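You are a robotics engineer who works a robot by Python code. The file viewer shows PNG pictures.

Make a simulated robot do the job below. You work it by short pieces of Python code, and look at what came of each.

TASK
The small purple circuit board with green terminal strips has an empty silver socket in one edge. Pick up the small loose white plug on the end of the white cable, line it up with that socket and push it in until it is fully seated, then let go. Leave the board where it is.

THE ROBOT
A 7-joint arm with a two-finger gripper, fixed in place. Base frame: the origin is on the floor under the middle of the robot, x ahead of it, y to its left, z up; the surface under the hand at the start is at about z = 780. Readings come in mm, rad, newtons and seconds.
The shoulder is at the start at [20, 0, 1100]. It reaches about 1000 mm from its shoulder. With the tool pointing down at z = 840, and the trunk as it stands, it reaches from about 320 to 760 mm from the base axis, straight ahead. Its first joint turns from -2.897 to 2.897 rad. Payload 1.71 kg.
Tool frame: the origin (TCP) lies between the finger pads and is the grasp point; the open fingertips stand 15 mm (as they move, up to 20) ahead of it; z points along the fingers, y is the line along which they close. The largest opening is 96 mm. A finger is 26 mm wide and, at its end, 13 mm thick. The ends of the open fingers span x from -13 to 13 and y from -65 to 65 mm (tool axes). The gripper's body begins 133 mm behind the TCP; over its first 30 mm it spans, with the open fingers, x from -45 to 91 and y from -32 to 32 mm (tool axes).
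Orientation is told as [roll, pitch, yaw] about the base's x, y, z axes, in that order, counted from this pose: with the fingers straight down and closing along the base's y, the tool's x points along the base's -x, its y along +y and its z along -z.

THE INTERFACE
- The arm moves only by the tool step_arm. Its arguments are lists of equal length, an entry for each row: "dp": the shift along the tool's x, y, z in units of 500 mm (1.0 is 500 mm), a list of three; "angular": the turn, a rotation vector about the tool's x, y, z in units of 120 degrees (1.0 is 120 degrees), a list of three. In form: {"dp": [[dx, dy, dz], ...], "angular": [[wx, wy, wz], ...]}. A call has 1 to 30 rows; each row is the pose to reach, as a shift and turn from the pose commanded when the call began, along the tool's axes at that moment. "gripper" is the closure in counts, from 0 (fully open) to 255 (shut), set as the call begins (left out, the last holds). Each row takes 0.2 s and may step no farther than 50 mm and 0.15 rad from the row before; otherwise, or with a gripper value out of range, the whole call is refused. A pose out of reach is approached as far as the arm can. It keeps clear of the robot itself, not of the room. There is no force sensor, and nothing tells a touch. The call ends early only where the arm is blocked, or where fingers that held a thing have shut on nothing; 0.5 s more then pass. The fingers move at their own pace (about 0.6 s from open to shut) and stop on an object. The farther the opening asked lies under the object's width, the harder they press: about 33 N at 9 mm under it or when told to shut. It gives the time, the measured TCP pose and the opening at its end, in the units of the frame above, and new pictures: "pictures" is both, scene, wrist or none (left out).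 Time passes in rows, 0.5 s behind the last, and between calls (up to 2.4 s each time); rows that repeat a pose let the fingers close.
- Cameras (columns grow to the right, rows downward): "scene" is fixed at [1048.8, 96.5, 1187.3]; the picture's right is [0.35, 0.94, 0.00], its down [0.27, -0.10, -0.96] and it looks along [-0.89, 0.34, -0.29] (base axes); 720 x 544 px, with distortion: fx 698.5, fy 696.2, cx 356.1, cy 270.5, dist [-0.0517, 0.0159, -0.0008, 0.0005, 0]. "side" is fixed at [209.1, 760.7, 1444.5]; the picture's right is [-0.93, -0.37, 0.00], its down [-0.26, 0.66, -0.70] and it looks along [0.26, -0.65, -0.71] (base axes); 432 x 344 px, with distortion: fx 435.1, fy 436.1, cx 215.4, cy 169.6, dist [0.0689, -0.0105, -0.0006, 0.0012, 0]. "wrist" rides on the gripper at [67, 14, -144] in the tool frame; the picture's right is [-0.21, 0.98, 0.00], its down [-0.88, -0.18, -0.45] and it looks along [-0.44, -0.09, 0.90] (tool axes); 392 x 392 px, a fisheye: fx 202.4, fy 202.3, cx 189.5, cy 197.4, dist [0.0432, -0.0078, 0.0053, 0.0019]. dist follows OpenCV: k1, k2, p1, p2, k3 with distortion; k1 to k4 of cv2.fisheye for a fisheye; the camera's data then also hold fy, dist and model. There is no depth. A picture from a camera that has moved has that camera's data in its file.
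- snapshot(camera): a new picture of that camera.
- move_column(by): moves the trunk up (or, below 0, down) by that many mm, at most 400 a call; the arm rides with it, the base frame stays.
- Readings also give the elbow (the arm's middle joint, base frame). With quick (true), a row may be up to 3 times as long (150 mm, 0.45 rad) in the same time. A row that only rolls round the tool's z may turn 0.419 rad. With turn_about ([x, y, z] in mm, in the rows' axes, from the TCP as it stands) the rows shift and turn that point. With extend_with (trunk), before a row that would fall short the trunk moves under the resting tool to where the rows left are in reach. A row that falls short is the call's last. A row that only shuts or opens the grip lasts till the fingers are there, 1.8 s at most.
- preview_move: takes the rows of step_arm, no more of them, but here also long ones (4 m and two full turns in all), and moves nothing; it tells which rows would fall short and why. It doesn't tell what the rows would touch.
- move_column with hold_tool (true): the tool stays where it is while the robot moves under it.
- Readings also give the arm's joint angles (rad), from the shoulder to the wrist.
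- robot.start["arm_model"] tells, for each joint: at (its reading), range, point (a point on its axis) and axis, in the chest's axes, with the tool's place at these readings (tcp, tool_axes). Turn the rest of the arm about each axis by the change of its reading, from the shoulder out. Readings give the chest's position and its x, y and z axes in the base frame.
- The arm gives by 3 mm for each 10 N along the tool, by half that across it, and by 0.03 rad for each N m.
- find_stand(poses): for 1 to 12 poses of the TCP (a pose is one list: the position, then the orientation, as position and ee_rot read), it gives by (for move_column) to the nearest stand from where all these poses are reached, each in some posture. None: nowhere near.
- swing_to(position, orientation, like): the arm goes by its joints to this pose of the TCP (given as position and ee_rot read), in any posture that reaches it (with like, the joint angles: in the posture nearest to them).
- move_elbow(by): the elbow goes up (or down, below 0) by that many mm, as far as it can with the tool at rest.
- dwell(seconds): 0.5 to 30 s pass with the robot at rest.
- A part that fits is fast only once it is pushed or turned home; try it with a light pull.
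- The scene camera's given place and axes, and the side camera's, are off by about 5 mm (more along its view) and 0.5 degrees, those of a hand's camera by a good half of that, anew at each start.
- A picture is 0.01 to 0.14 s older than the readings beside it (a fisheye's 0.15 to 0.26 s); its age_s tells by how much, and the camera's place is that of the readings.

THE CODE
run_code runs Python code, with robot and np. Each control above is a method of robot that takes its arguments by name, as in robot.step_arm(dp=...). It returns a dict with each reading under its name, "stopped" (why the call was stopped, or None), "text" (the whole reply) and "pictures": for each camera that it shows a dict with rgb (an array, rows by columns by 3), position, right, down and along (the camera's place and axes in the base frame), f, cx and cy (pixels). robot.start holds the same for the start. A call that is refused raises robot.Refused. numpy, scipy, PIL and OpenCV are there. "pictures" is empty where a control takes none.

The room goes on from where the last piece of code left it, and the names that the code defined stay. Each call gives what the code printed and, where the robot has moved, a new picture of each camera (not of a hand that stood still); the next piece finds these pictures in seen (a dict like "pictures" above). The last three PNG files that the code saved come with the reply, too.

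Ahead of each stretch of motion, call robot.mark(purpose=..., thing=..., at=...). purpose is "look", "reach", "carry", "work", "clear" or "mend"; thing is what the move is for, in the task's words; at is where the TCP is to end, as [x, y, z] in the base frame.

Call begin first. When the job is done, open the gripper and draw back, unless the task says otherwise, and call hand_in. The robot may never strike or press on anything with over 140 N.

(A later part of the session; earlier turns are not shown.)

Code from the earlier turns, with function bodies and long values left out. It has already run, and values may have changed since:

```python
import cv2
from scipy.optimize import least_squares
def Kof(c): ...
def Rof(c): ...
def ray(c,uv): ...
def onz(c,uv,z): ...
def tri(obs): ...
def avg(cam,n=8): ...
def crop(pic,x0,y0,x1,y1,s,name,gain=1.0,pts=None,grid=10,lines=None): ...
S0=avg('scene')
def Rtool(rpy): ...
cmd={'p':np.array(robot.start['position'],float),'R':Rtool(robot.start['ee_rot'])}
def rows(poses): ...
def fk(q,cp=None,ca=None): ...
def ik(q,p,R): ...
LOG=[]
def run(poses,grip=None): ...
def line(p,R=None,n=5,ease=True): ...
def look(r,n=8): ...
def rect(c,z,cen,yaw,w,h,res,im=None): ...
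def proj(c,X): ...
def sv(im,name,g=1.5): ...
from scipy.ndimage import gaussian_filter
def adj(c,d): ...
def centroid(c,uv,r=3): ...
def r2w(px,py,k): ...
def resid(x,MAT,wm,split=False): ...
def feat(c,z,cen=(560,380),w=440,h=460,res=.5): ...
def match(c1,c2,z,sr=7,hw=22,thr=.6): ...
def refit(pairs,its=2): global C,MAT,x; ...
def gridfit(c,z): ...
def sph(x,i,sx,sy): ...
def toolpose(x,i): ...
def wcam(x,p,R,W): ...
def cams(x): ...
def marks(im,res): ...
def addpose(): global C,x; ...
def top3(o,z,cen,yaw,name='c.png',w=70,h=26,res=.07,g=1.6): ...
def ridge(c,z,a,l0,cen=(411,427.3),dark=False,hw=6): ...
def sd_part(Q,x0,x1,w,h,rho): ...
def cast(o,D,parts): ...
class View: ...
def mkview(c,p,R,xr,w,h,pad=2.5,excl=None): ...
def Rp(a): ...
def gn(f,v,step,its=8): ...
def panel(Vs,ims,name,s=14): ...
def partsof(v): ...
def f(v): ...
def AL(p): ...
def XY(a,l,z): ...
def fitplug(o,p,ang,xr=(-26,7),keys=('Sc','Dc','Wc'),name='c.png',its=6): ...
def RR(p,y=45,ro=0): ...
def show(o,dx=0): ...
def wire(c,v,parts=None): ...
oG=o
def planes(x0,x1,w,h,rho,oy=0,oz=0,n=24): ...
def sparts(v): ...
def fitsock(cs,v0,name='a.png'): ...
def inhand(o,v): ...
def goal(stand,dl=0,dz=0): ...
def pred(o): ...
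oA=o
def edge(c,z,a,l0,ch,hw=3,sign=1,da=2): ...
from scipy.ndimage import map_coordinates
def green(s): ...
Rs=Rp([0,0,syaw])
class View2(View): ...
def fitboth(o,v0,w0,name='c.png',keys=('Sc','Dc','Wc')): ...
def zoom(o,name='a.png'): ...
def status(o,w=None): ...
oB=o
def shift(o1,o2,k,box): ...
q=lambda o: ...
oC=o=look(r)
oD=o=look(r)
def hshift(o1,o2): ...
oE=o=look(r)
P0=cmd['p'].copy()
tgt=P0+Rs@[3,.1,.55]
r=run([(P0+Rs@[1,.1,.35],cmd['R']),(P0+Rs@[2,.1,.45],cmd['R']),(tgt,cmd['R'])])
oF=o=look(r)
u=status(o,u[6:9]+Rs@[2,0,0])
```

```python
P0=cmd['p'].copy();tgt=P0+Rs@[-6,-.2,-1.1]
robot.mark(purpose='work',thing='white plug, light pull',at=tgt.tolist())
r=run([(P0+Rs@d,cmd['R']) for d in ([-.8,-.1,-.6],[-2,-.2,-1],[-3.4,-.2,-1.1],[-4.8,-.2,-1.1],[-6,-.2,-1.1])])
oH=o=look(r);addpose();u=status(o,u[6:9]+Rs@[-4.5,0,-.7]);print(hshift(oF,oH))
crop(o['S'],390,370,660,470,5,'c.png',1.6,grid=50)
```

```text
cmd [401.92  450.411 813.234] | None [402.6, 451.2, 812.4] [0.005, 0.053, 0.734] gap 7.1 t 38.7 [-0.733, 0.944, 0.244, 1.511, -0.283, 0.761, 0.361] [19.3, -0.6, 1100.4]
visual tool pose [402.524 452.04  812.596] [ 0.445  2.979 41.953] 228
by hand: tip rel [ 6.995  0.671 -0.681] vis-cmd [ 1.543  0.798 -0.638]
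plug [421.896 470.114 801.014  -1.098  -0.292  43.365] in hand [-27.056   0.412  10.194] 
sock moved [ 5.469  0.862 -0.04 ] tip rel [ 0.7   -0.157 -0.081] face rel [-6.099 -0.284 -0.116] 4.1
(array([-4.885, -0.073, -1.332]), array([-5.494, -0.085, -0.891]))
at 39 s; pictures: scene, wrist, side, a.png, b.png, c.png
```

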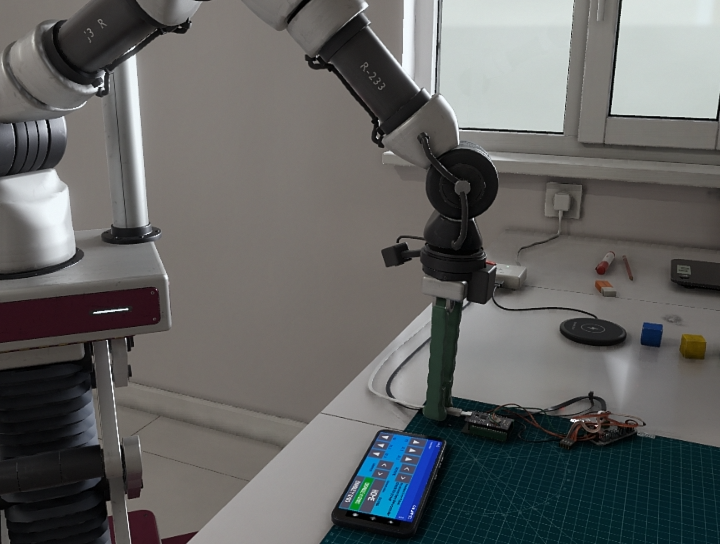

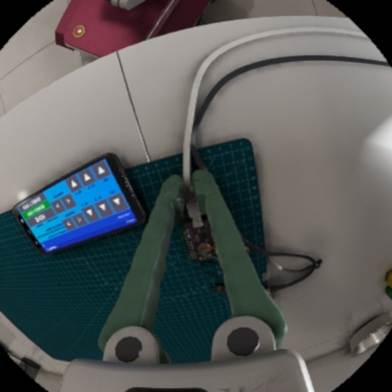

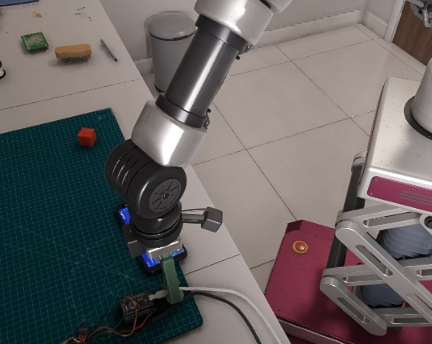

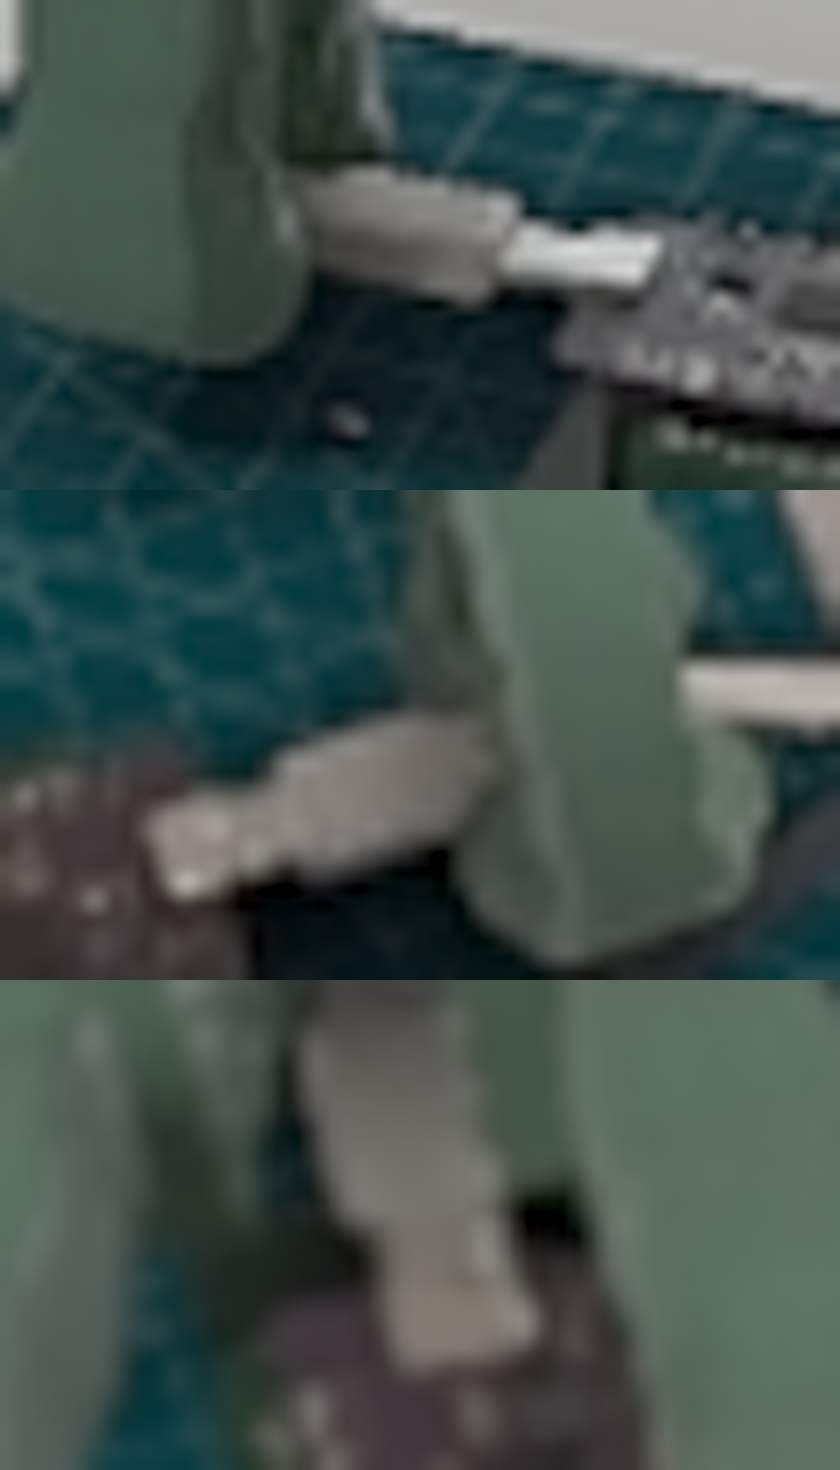

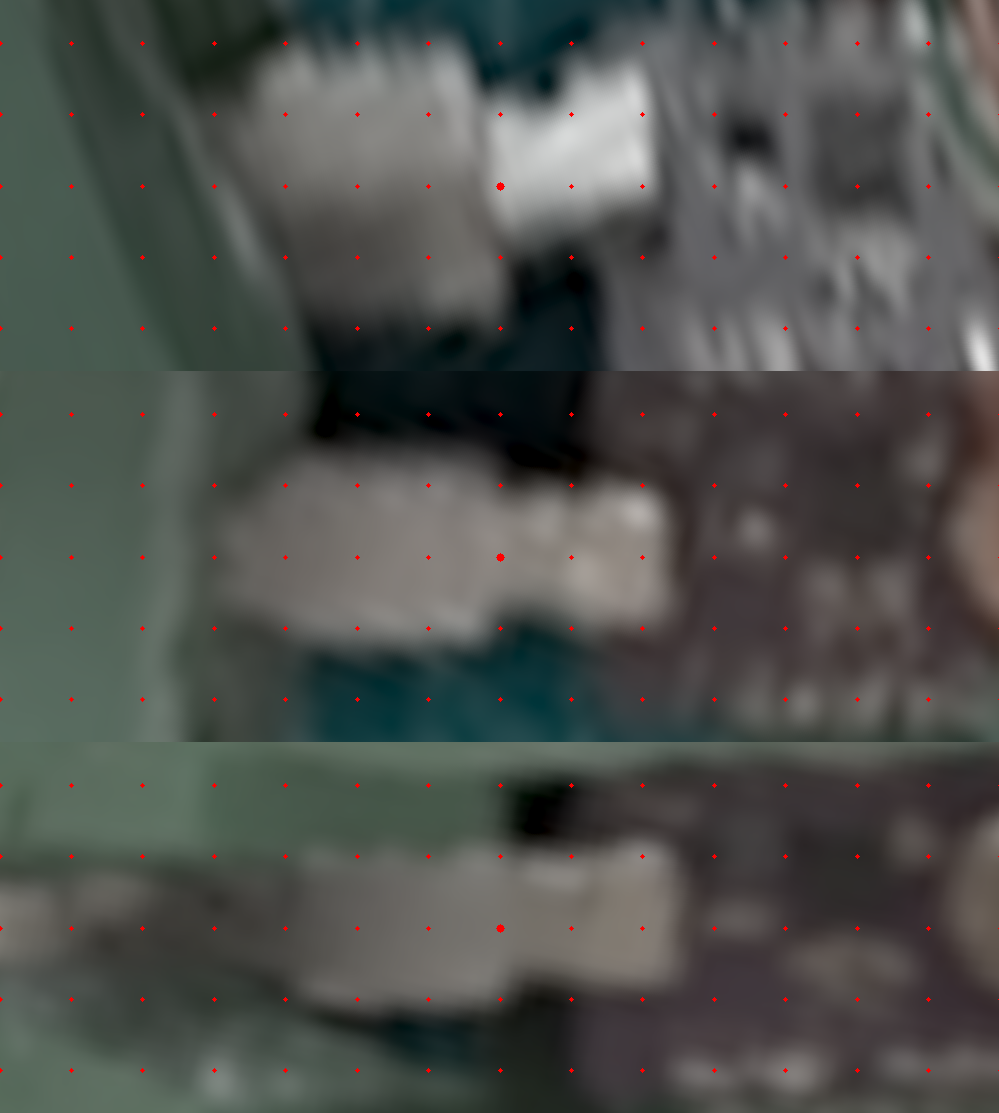

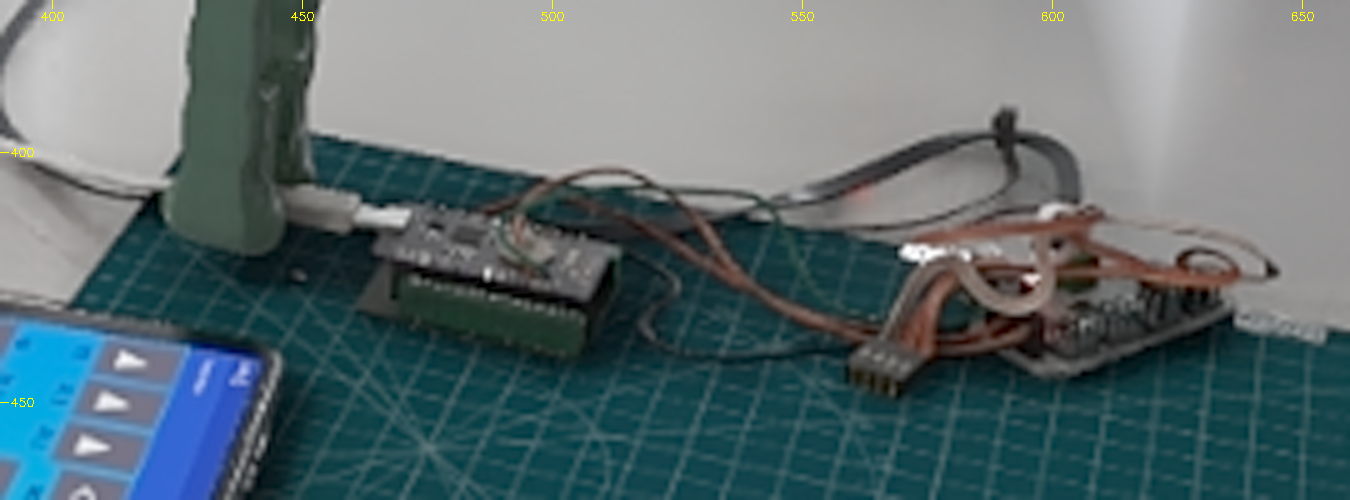

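```python
uH=u
def ecc(o1,o2,k,box,init=(0,0)):
    x0,y0,x1,y1=box;f=lambda o:gaussian_filter(np.minimum(o[k]['rgb'],150),(.7,.7,0))
    a=f(o1)[y0:y1,x0:x1];b=f(o2);Y,X=np.mgrid[y0:y1,x0:x1]
    def g(p): return np.concatenate([(map_coordinates(b[...,c],[Y+p[1],X+p[0]],order=1)*p[2]+p[3]-a[...,c]).ravel() for c in range(3)])
    return least_squares(g,[init[0]+.01,init[1]+.01,1,0],loss='soft_l1',f_scale=3).x[:2]
for n,o2_ in (('D',oD),('F',oF),('H',oH),('C',oC),('B',oB)):
    print(n,'plug',ecc(oE,o2_,'W',(184,202,198,217)),'sock',ecc(oE,o2_,'W',(188,223,207,232),(0,{'B':3,'C':2,'H':2}.get(n,0))),'far',ecc(oE,o2_,'W',(186,245,212,266),(0,{'B':3,'C':2,'H':2}.get(n,0))))
sv(np.hstack([cv2.resize(q['W']['rgb'][185:275,175:220].astype(np.float32),None,fx=8,fy=8,interpolation=cv2.INTER_CUBIC) for q in (oB,oC,oE,oF,oH)]),'a.png',1.8)
sv(np.vstack([cv2.resize(q['S']['rgb'][403:421,435:485].astype(np.float32),None,fx=14,fy=14,interpolation=cv2.INTER_NEAREST) for q in (oA,oB,oC,oE,oF,oH)]),'b.png',1.3)
sv(np.vstack([cv2.resize(q['rgb'][385:455,445:660].astype(np.float32),None,fx=6,fy=6,interpolation=cv2.INTER_CUBIC) for q in (S0,oD['S'],oH['S'])]),'c.png',1.6)
for n,q in (('G',oG),('B',oB),('C',oC),('D',oD),('E',oE),('F',oF),('H',oH)):
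    print(n,shift(LOG[0],q,'S',(552,432,574,450)),shift(LOG[0],q,'S',(590,428,636,446)),shift(LOG[0],q,'S',(480,420,512,442)))
```

```text
D plug [0.002 0.027] sock [0.266 0.504] far [0.384 0.616]
F plug [0.003 0.013] sock [ 0.027 -0.128] far [ 0.184 -0.542]
H plug [-0.081  0.083] sock [0.188 2.353] far [0.093 2.012]
C plug [-0.008  0.006] sock [0.1   3.214] far [0.003 2.908]
B plug [0.016 0.007] sock [0.657 5.693] far [-0.038  5.037]
G [0.008 0.004] [0.011 0.005] [0.895 0.051]
B [0.004 0.002] [0.013 0.008] [0.898 0.051]
C [ 0.031 -0.01 ] [0.064 0.053] [3.495 0.087]
D [ 0.013 -0.011] [0.152 0.059] [ 2.167 -0.284]
E [0.133 0.112] [0.679 0.142] [5.161 0.631]
F [3.226 1.099] [2.772 0.564] [8.533 0.712]
H [4.666 1.253] [3.797 0.759] [6.222 0.706]
at 39 s; pictures: a.png, b.png, c.png
```

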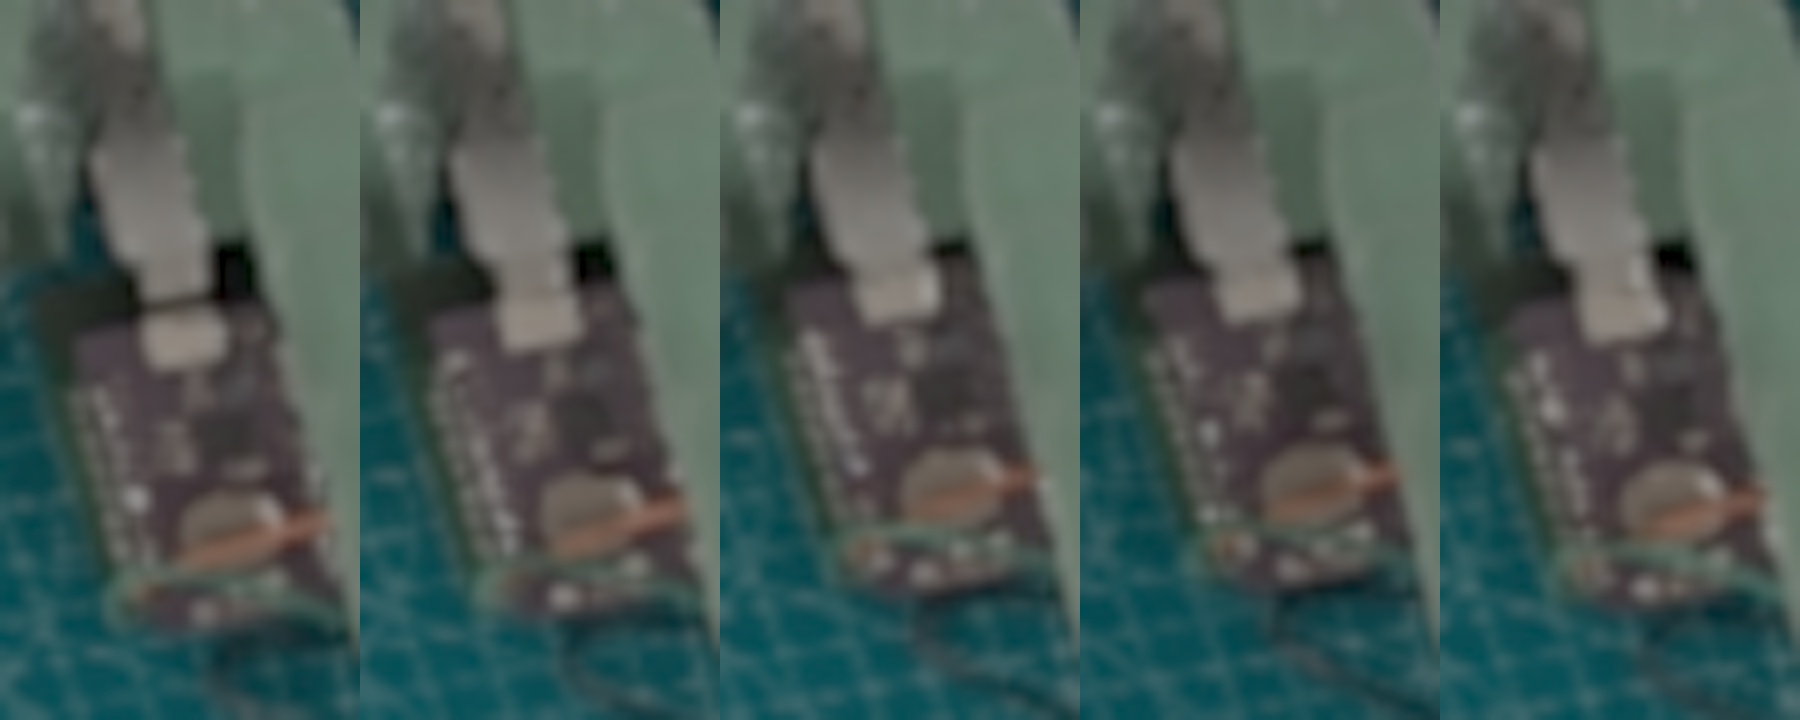

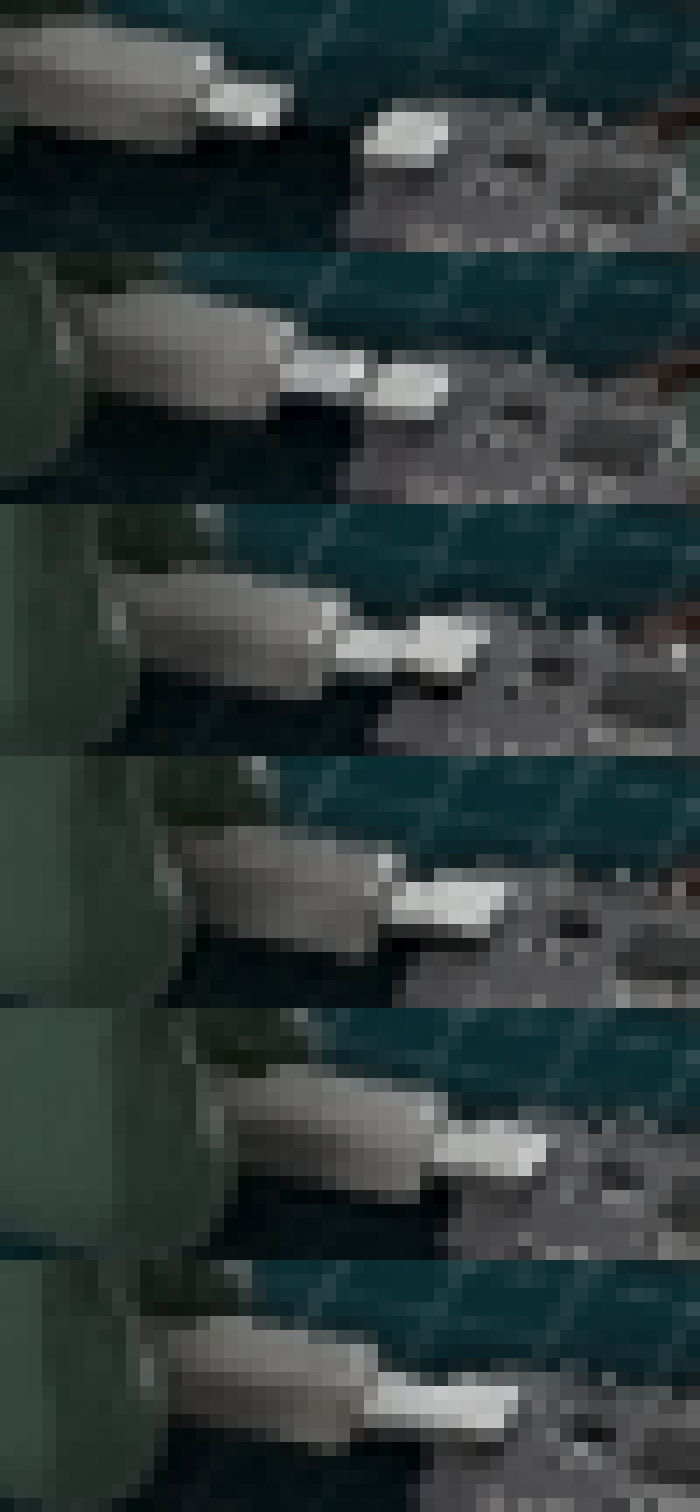

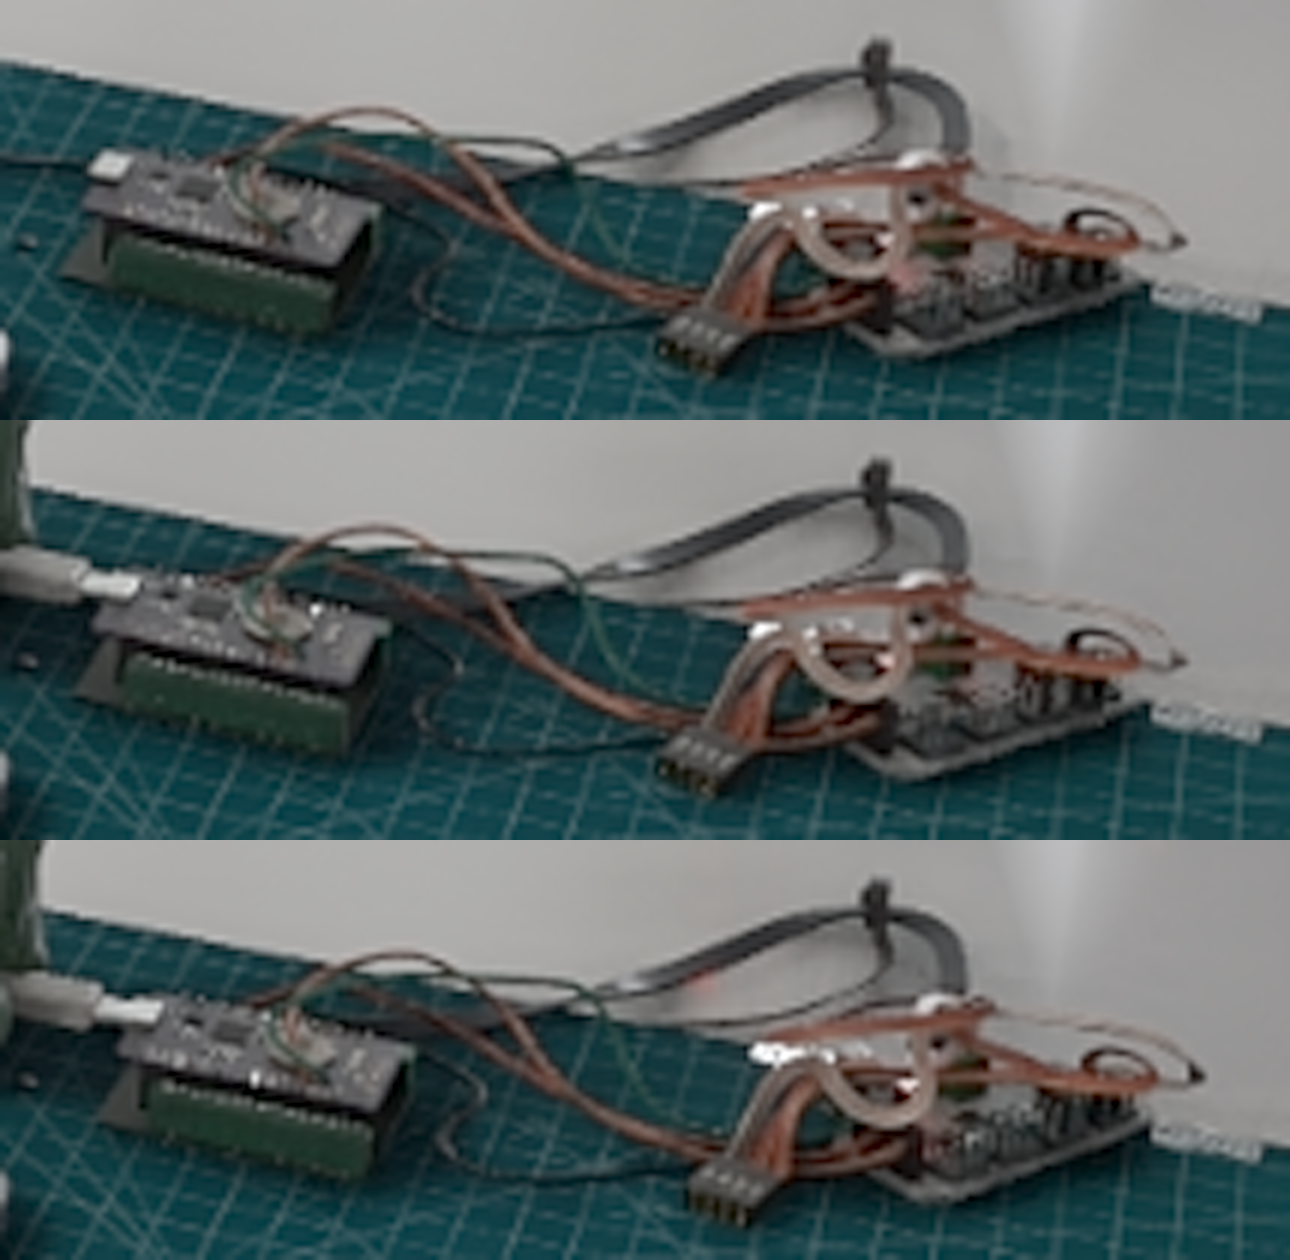

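```python
P0=cmd['p'].copy()
robot.mark(purpose='work',thing='white plug into the socket',at=(P0+Rs@[6,0,-2]).tolist())
r=run([(P0+Rs@d,cmd['R']) for d in ([1.2,.1,.2],[2.4,.2,.2],[3.3,.2,-.5],[3.8,.2,-1.5],[4.6,.2,-2.1],[5.6,.2,-2.4],[5.8,.2,-2.4])])
oI=o=look(r);addpose();u=status(o,uH[6:9]+Rs@[1,0,0]);print(hshift(oH,oI))
def boards(q): print('conn',shift(LOG[0],q,'S',(552,432,574,450)),'2nd',shift(LOG[0],q,'S',(590,428,636,446)),'board',shift(LOG[0],q,'S',(480,420,512,442)),'| W plug',ecc(oE,q,'W',(184,202,198,217)),'sock',ecc(oE,q,'W',(188,223,207,232)),'far',ecc(oE,q,'W',(186,245,212,266)))
boards(o)
```

```text
cmd [406.076 454.462 810.834] | None [406.9, 454.2, 811.8] [0.004, 0.057, 0.732] gap 7.1 t 40.3 [-0.733, 0.96, 0.244, 1.478, -0.283, 0.782, 0.356] [19.1, -0.9, 1100.4]
visual tool pose [406.492 454.33  811.801] [ 0.361  3.185 41.933] 231
by hand: tip rel [11.428 -0.331 -1.6  ] vis-cmd [ 0.219 -0.377  0.966]
plug [426.386 472.797 800.326   0.367  -0.803  43.164] in hand [-27.736   0.381   9.952] 
sock moved [ 8.986  0.287 -0.435] tip rel [ 2.309 -0.643 -0.314] face rel [-4.489 -0.745 -0.409] 5.0
(array([ 5.305, -0.296, -0.925]), array([ 5.226, -0.331, -0.699]))
conn [4.672 1.257] 2nd [3.767 0.801] board [8.953 1.802] | W plug [-0.058 -0.067] sock [0.073 1.748] far [0.019 1.929]
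at 40 s; pictures: scene, wrist, side, a.png, b.png
```

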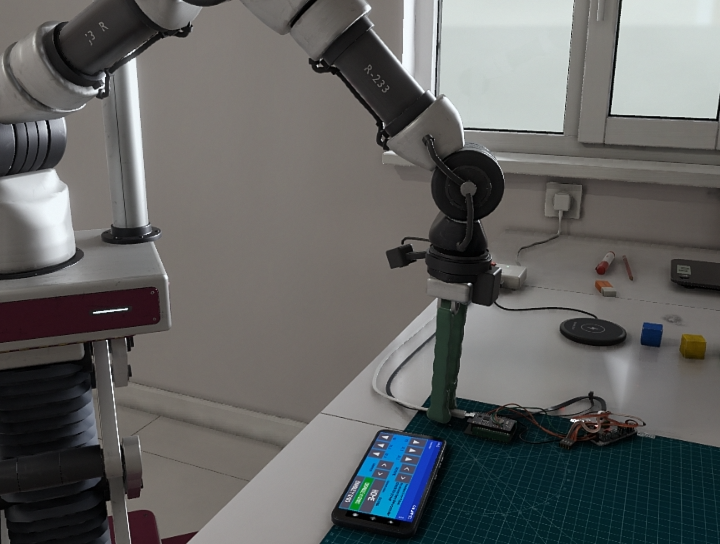

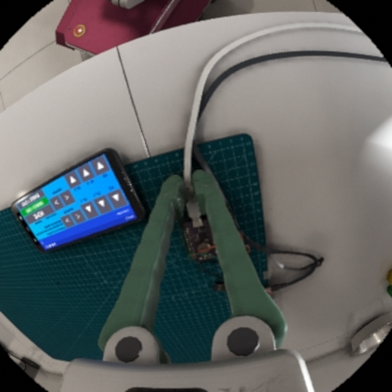

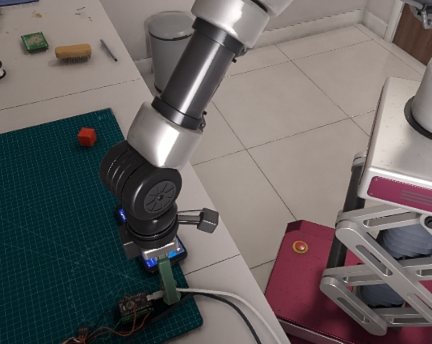

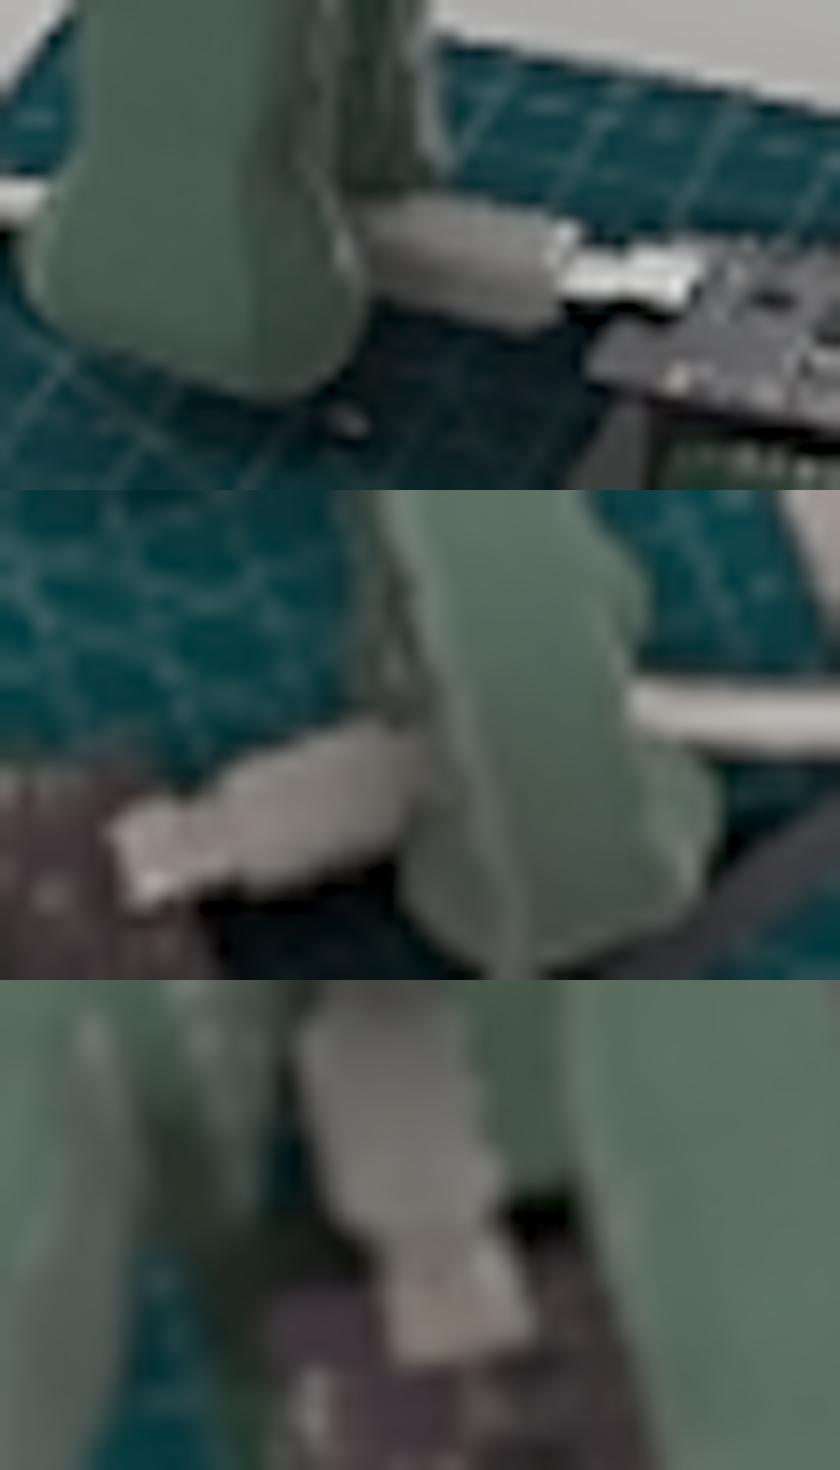

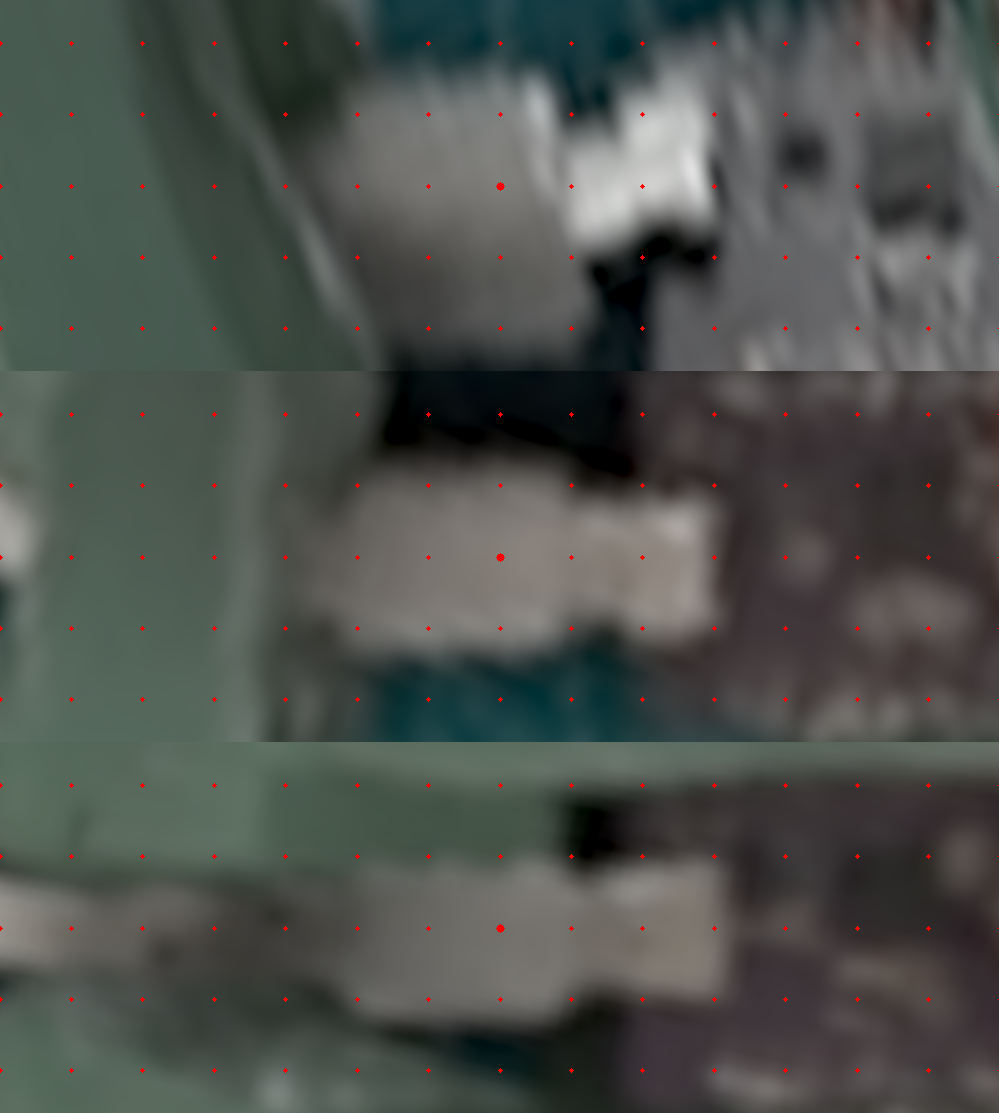

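```python
uI=u;P0=cmd['p'].copy();tgt=P0+Rs@[.2,.55,2.4]
robot.mark(purpose='work',thing='white plug into the socket',at=tgt.tolist())
r=run([(P0+Rs@d,cmd['R']) for d in ([0,.2,.9],[.1,.4,1.6],[.15,.5,2.05],[.2,.55,2.3],[.2,.55,2.4])])
r=robot.dwell(seconds=.8)
oJ=o=look(r);addpose();u=status(o,uI[6:9]+Rs@[-1.5,0,.3]);print(hshift(oI,oJ));boards(o)
```

```text
cmd [405.854 455.003 813.234] | None [405.0, 454.3, 811.8] [0.007, 0.059, 0.73] gap 7.1 t 41.3 [-0.735, 0.96, 0.244, 1.478, -0.281, 0.787, 0.356] [19.3, -0.6, 1100.4]
visual tool pose [405.899 454.68  812.288] [ 0.322  3.386 41.929] 233
by hand: tip rel [11.181  0.317 -1.232] vis-cmd [-0.184 -0.27  -0.946]
plug [425.662 473.047 800.649  -1.127   0.404  43.347] in hand [-27.616   0.402  10.028] 
sock moved [8.134 0.125 0.029] tip rel [ 2.795  0.212 -0.597] face rel [-4.004  0.088 -0.549] 4.6
(array([-0.071,  0.94 ,  0.347]), array([-0.21 ,  0.348,  0.314]))
conn [5.592 1.86 ] 2nd [4.853 0.915] board [7.981 1.068] | W plug [-0.158 -0.064] sock [-0.036  0.982] far [-0.455  1.709]
at 42 s; pictures: scene, wrist, side, a.png, b.png
```

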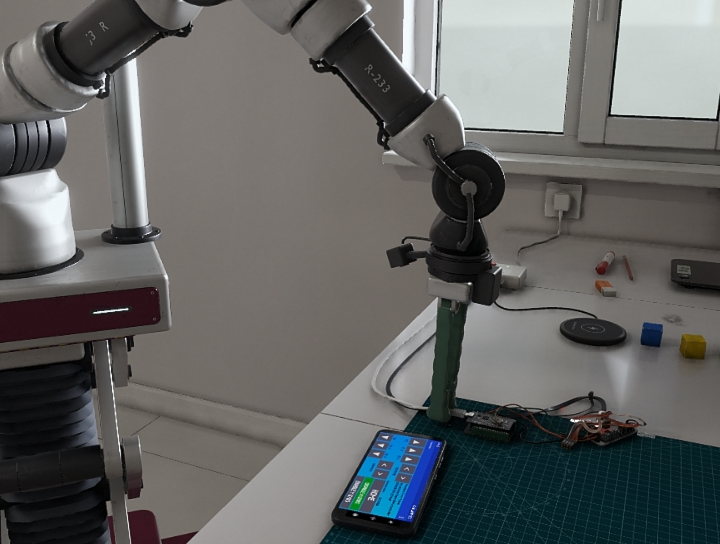

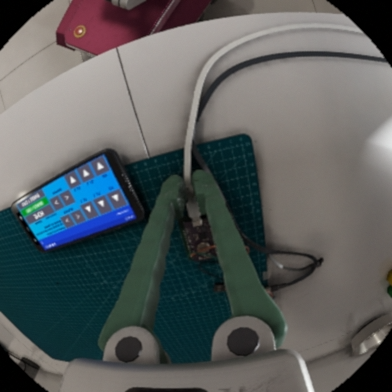

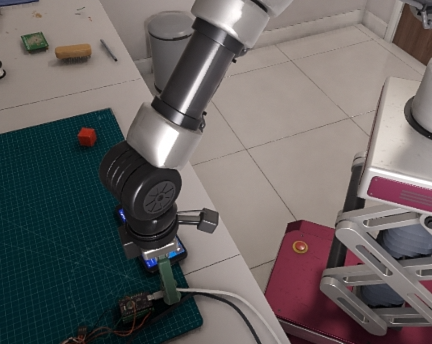

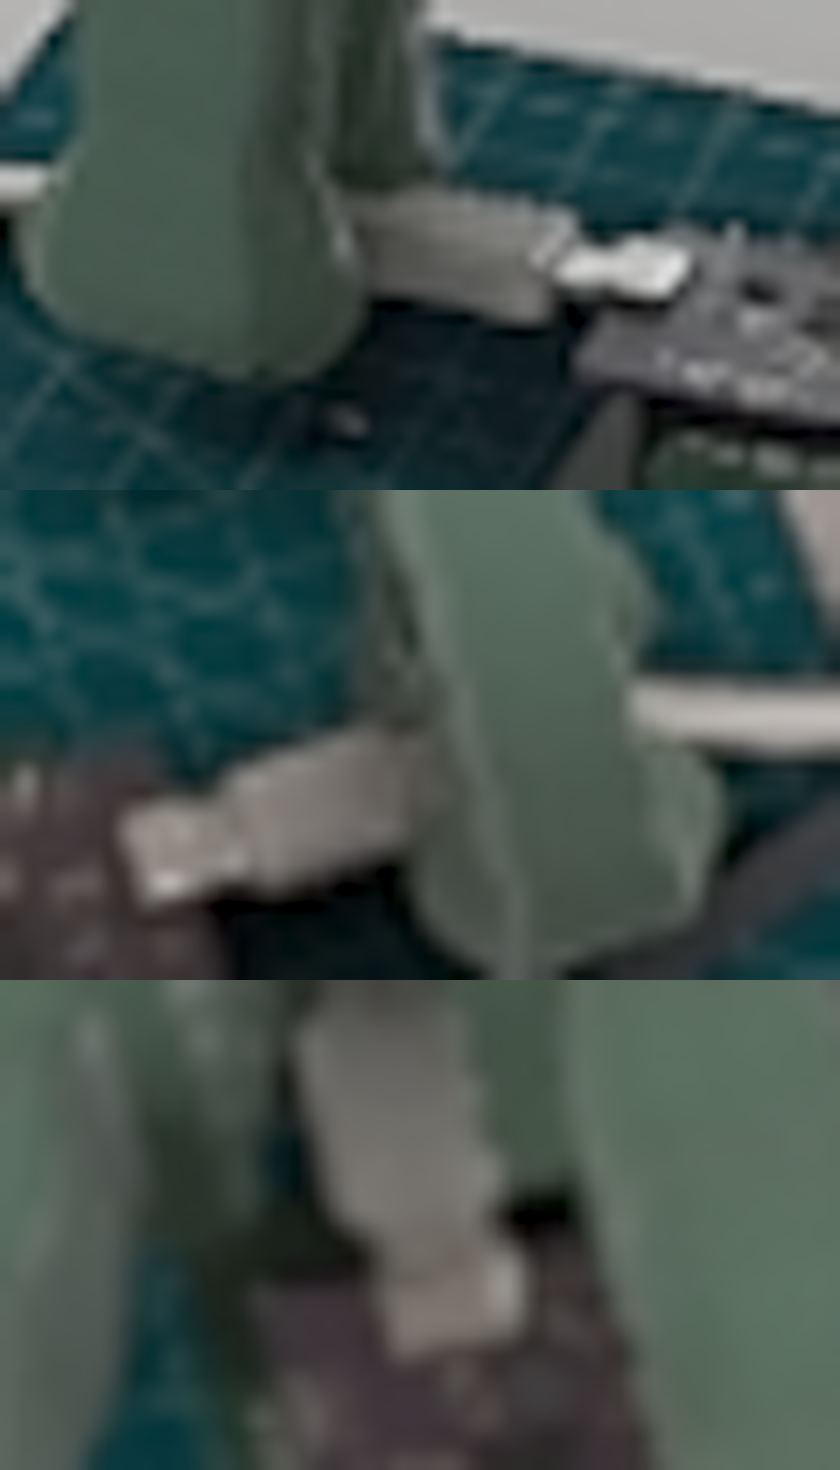

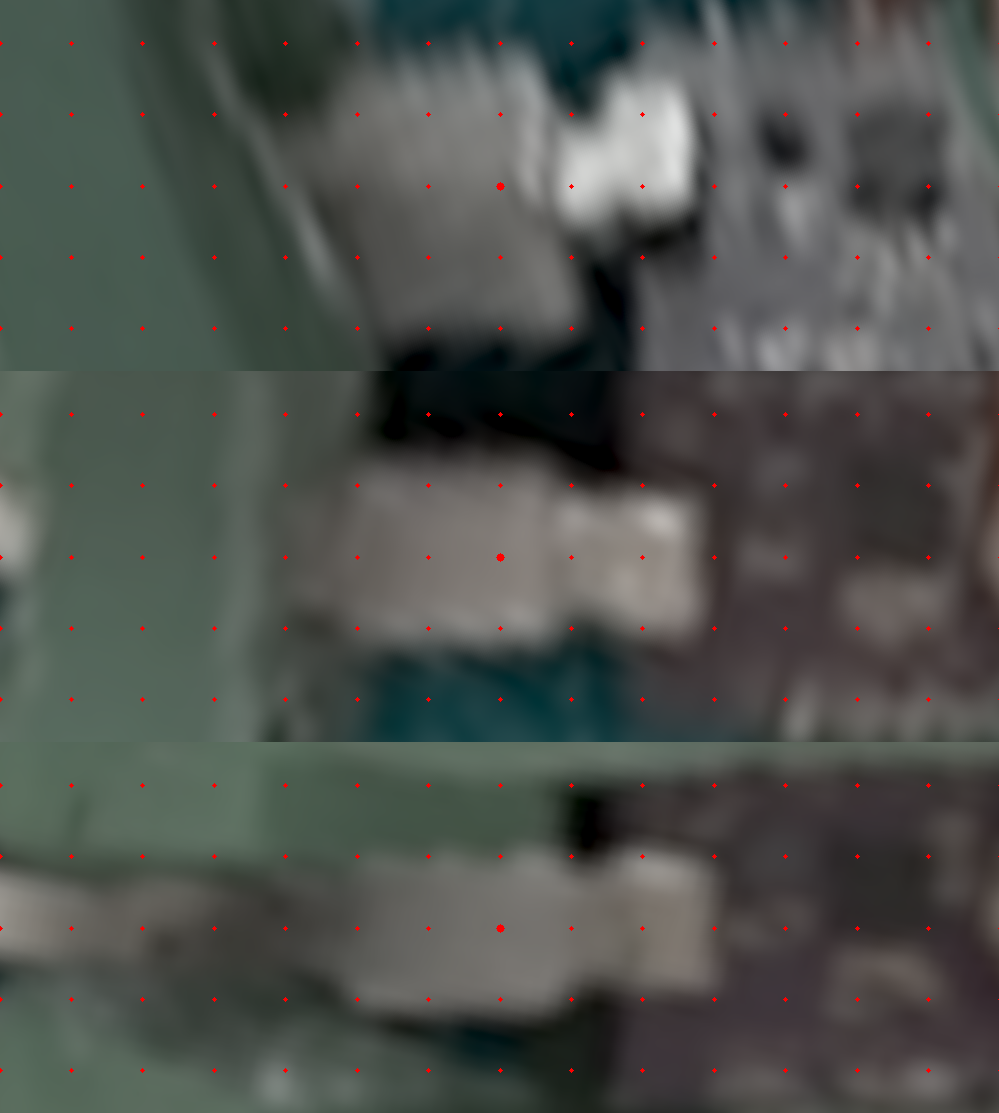

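```python
uJ=u;P0=cmd['p'].copy();tgt=P0+Rs@[.3,-.05,.75]
robot.mark(purpose='work',thing='white plug into the socket',at=tgt.tolist())
r=run(line(tgt,None,4))
oK=o=look(r);addpose();u=status(o,uJ[6:9]+Rs@[-.5,0,0]);print(hshift(oJ,oK));boards(o)
```

```text
cmd [406.109 455.168 813.984] | None [406.0, 454.9, 812.8] [0.003, 0.061, 0.732] gap 7.1 t 43.0 [-0.733, 0.958, 0.244, 1.475, -0.281, 0.791, 0.354] [19.3, -0.5, 1100.4]
visual tool pose [406.019 455.057 813.721] [ 0.334  3.466 41.959] 232
by hand: tip rel [11.506  0.535  0.153] vis-cmd [-0.142 -0.022 -0.264]
plug [425.82  473.545 801.795  -1.477   1.454  45.352] in hand [-27.756   0.45   10.269] 
sock moved [8.227 0.742 0.603] tip rel [ 3.143  0.095 -0.15 ] face rel [-3.645 -0.267  0.022] 4.2
(array([0.977, 0.002, 1.214]), array([0.588, 0.095, 0.893]))
conn [5.593 1.852] 2nd [4.866 0.894] board [8.201 1.138] | W plug [-0.069  0.269] sock [-0.     0.125] far [-0.178  0.255]
at 43 s; pictures: scene, wrist, side, a.png, b.png
```

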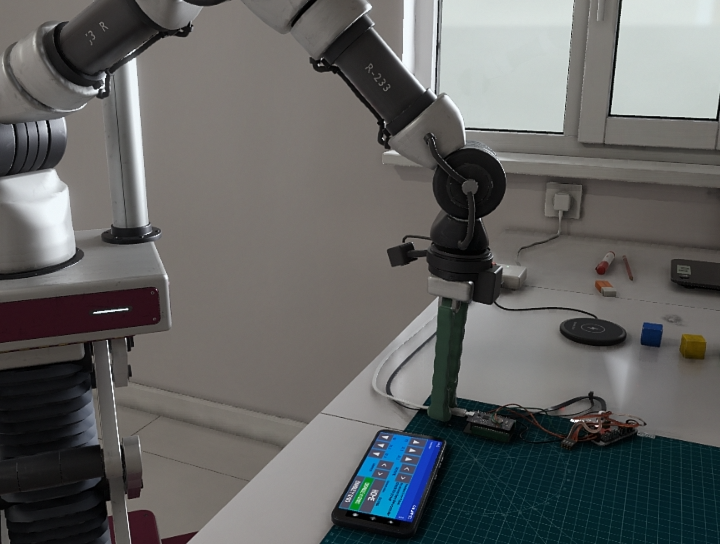

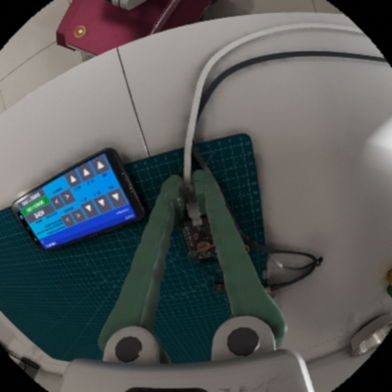

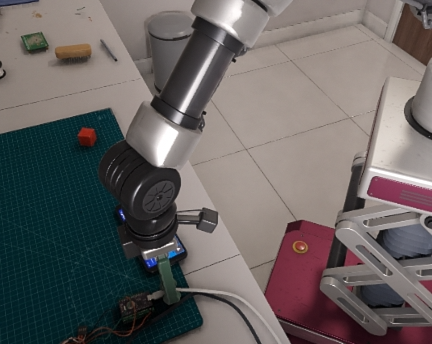

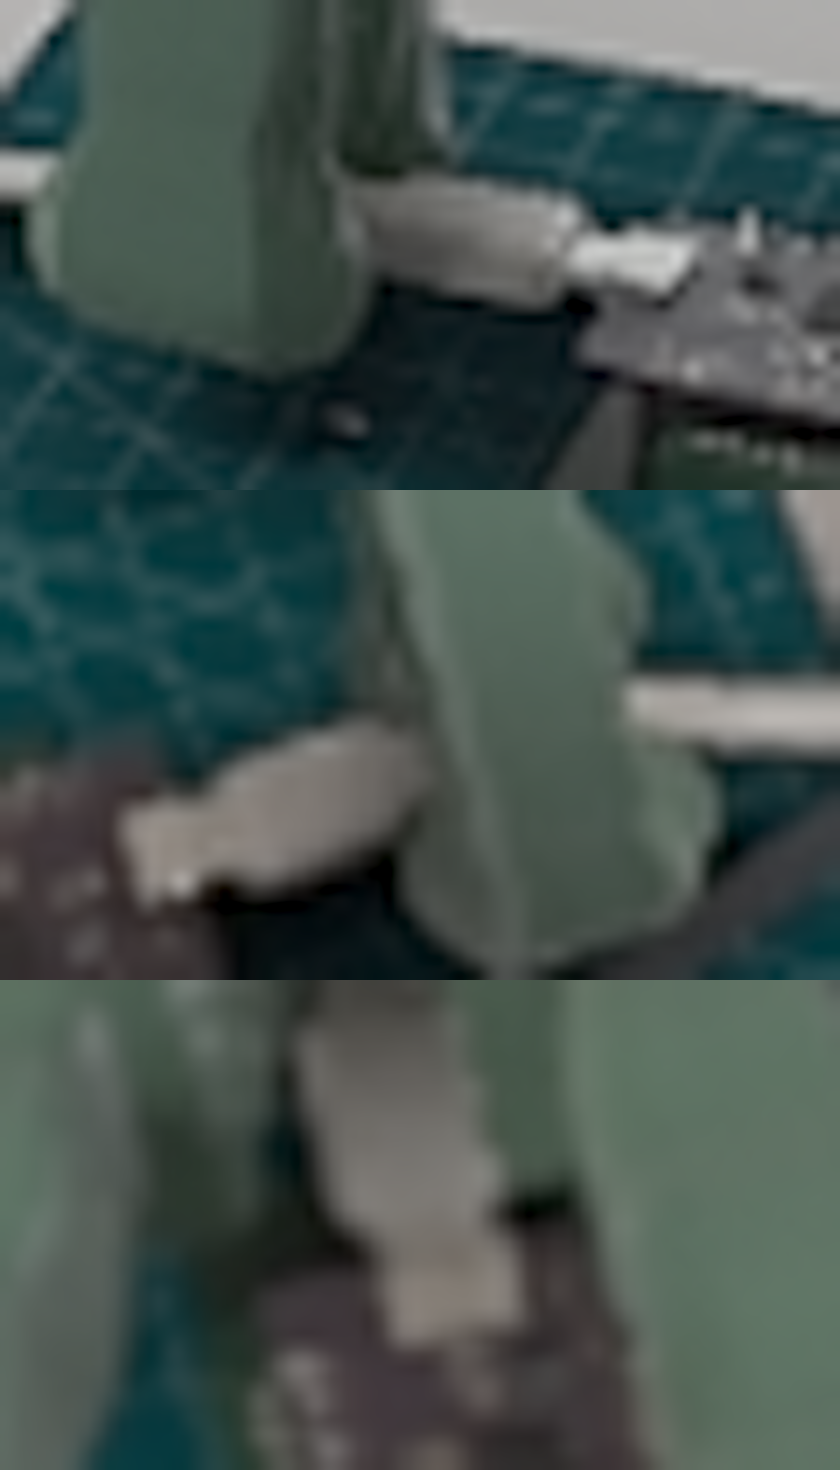

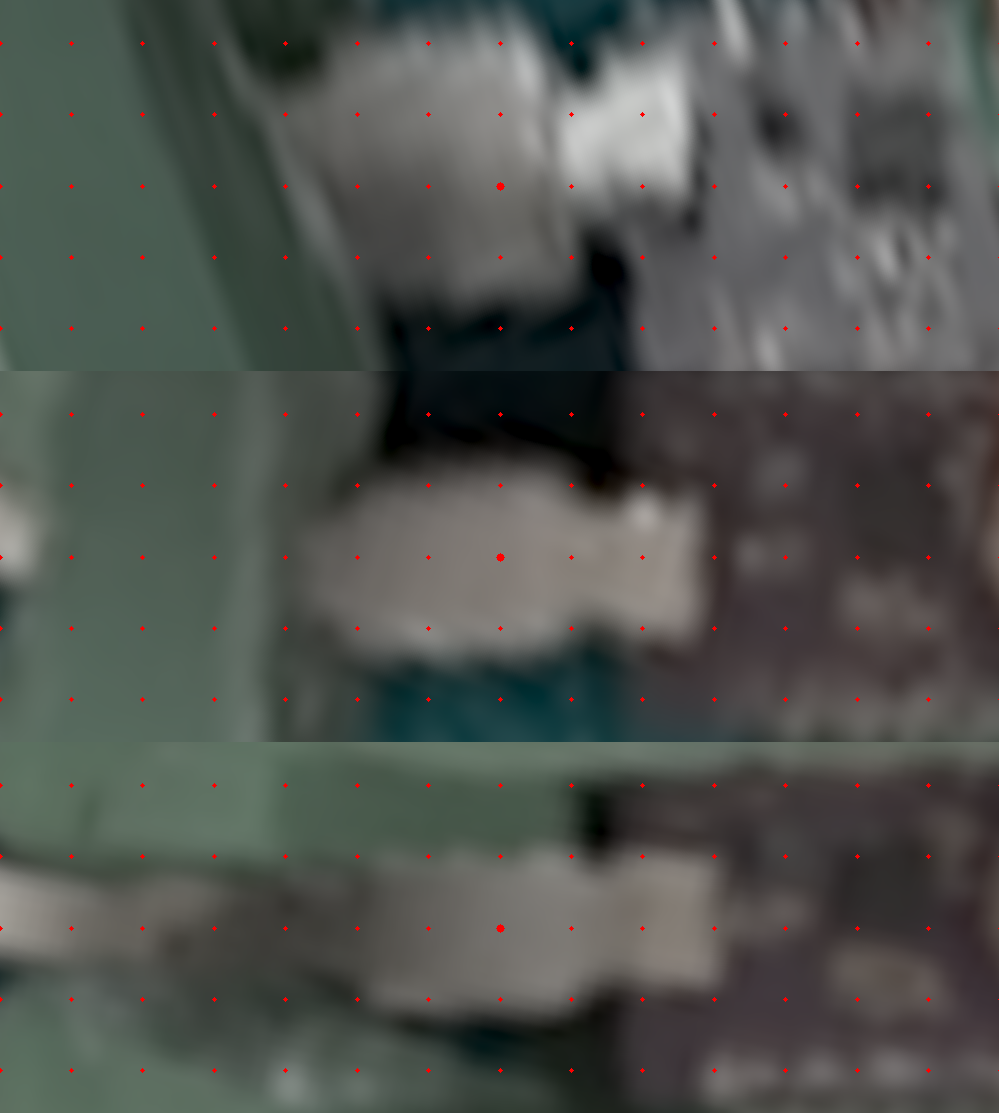

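```python
uK=u;P0=cmd['p'].copy();tgt=P0+Rs@[1.1,-.15,-.55]
robot.mark(purpose='work',thing='white plug into the socket',at=tgt.tolist())
r=run(line(tgt,None,4))
oL=o=look(r);addpose();u=status(o,uK[6:9]+Rs@[.3,0,-.3]);print(hshift(oK,oL));boards(o)
```

```text
cmd [407.024 455.798 813.434] | None [406.1, 454.9, 812.8] [0.003, 0.061, 0.732] gap 7.1 t 43.9 [-0.733, 0.958, 0.244, 1.475, -0.281, 0.791, 0.354] [19.3, -0.6, 1100.4]
visual tool pose [406.344 455.2   813.576] [ 0.326  3.431 41.939] 231
by hand: tip rel [11.85   0.409  0.029] vis-cmd [-0.905  0.015  0.142]
plug [426.145 473.572 801.836  -1.015  -0.34   43.855] in hand [-27.662   0.375  10.105] 
sock moved [8.206 0.486 0.607] tip rel [ 3.432 -0.025  0.1  ] face rel [-3.365 -0.21   0.059] 4.8
(array([ 0.074, -0.065, -0.012]), array([ 0.177, -0.078,  0.005]))
conn [5.592 1.854] 2nd [4.802 0.903] board [8.095 1.168] | W plug [-0.028  0.067] sock [-0.038  0.2  ] far [-0.303  0.265]
at 44 s; pictures: scene, wrist, side, a.png, b.png
```

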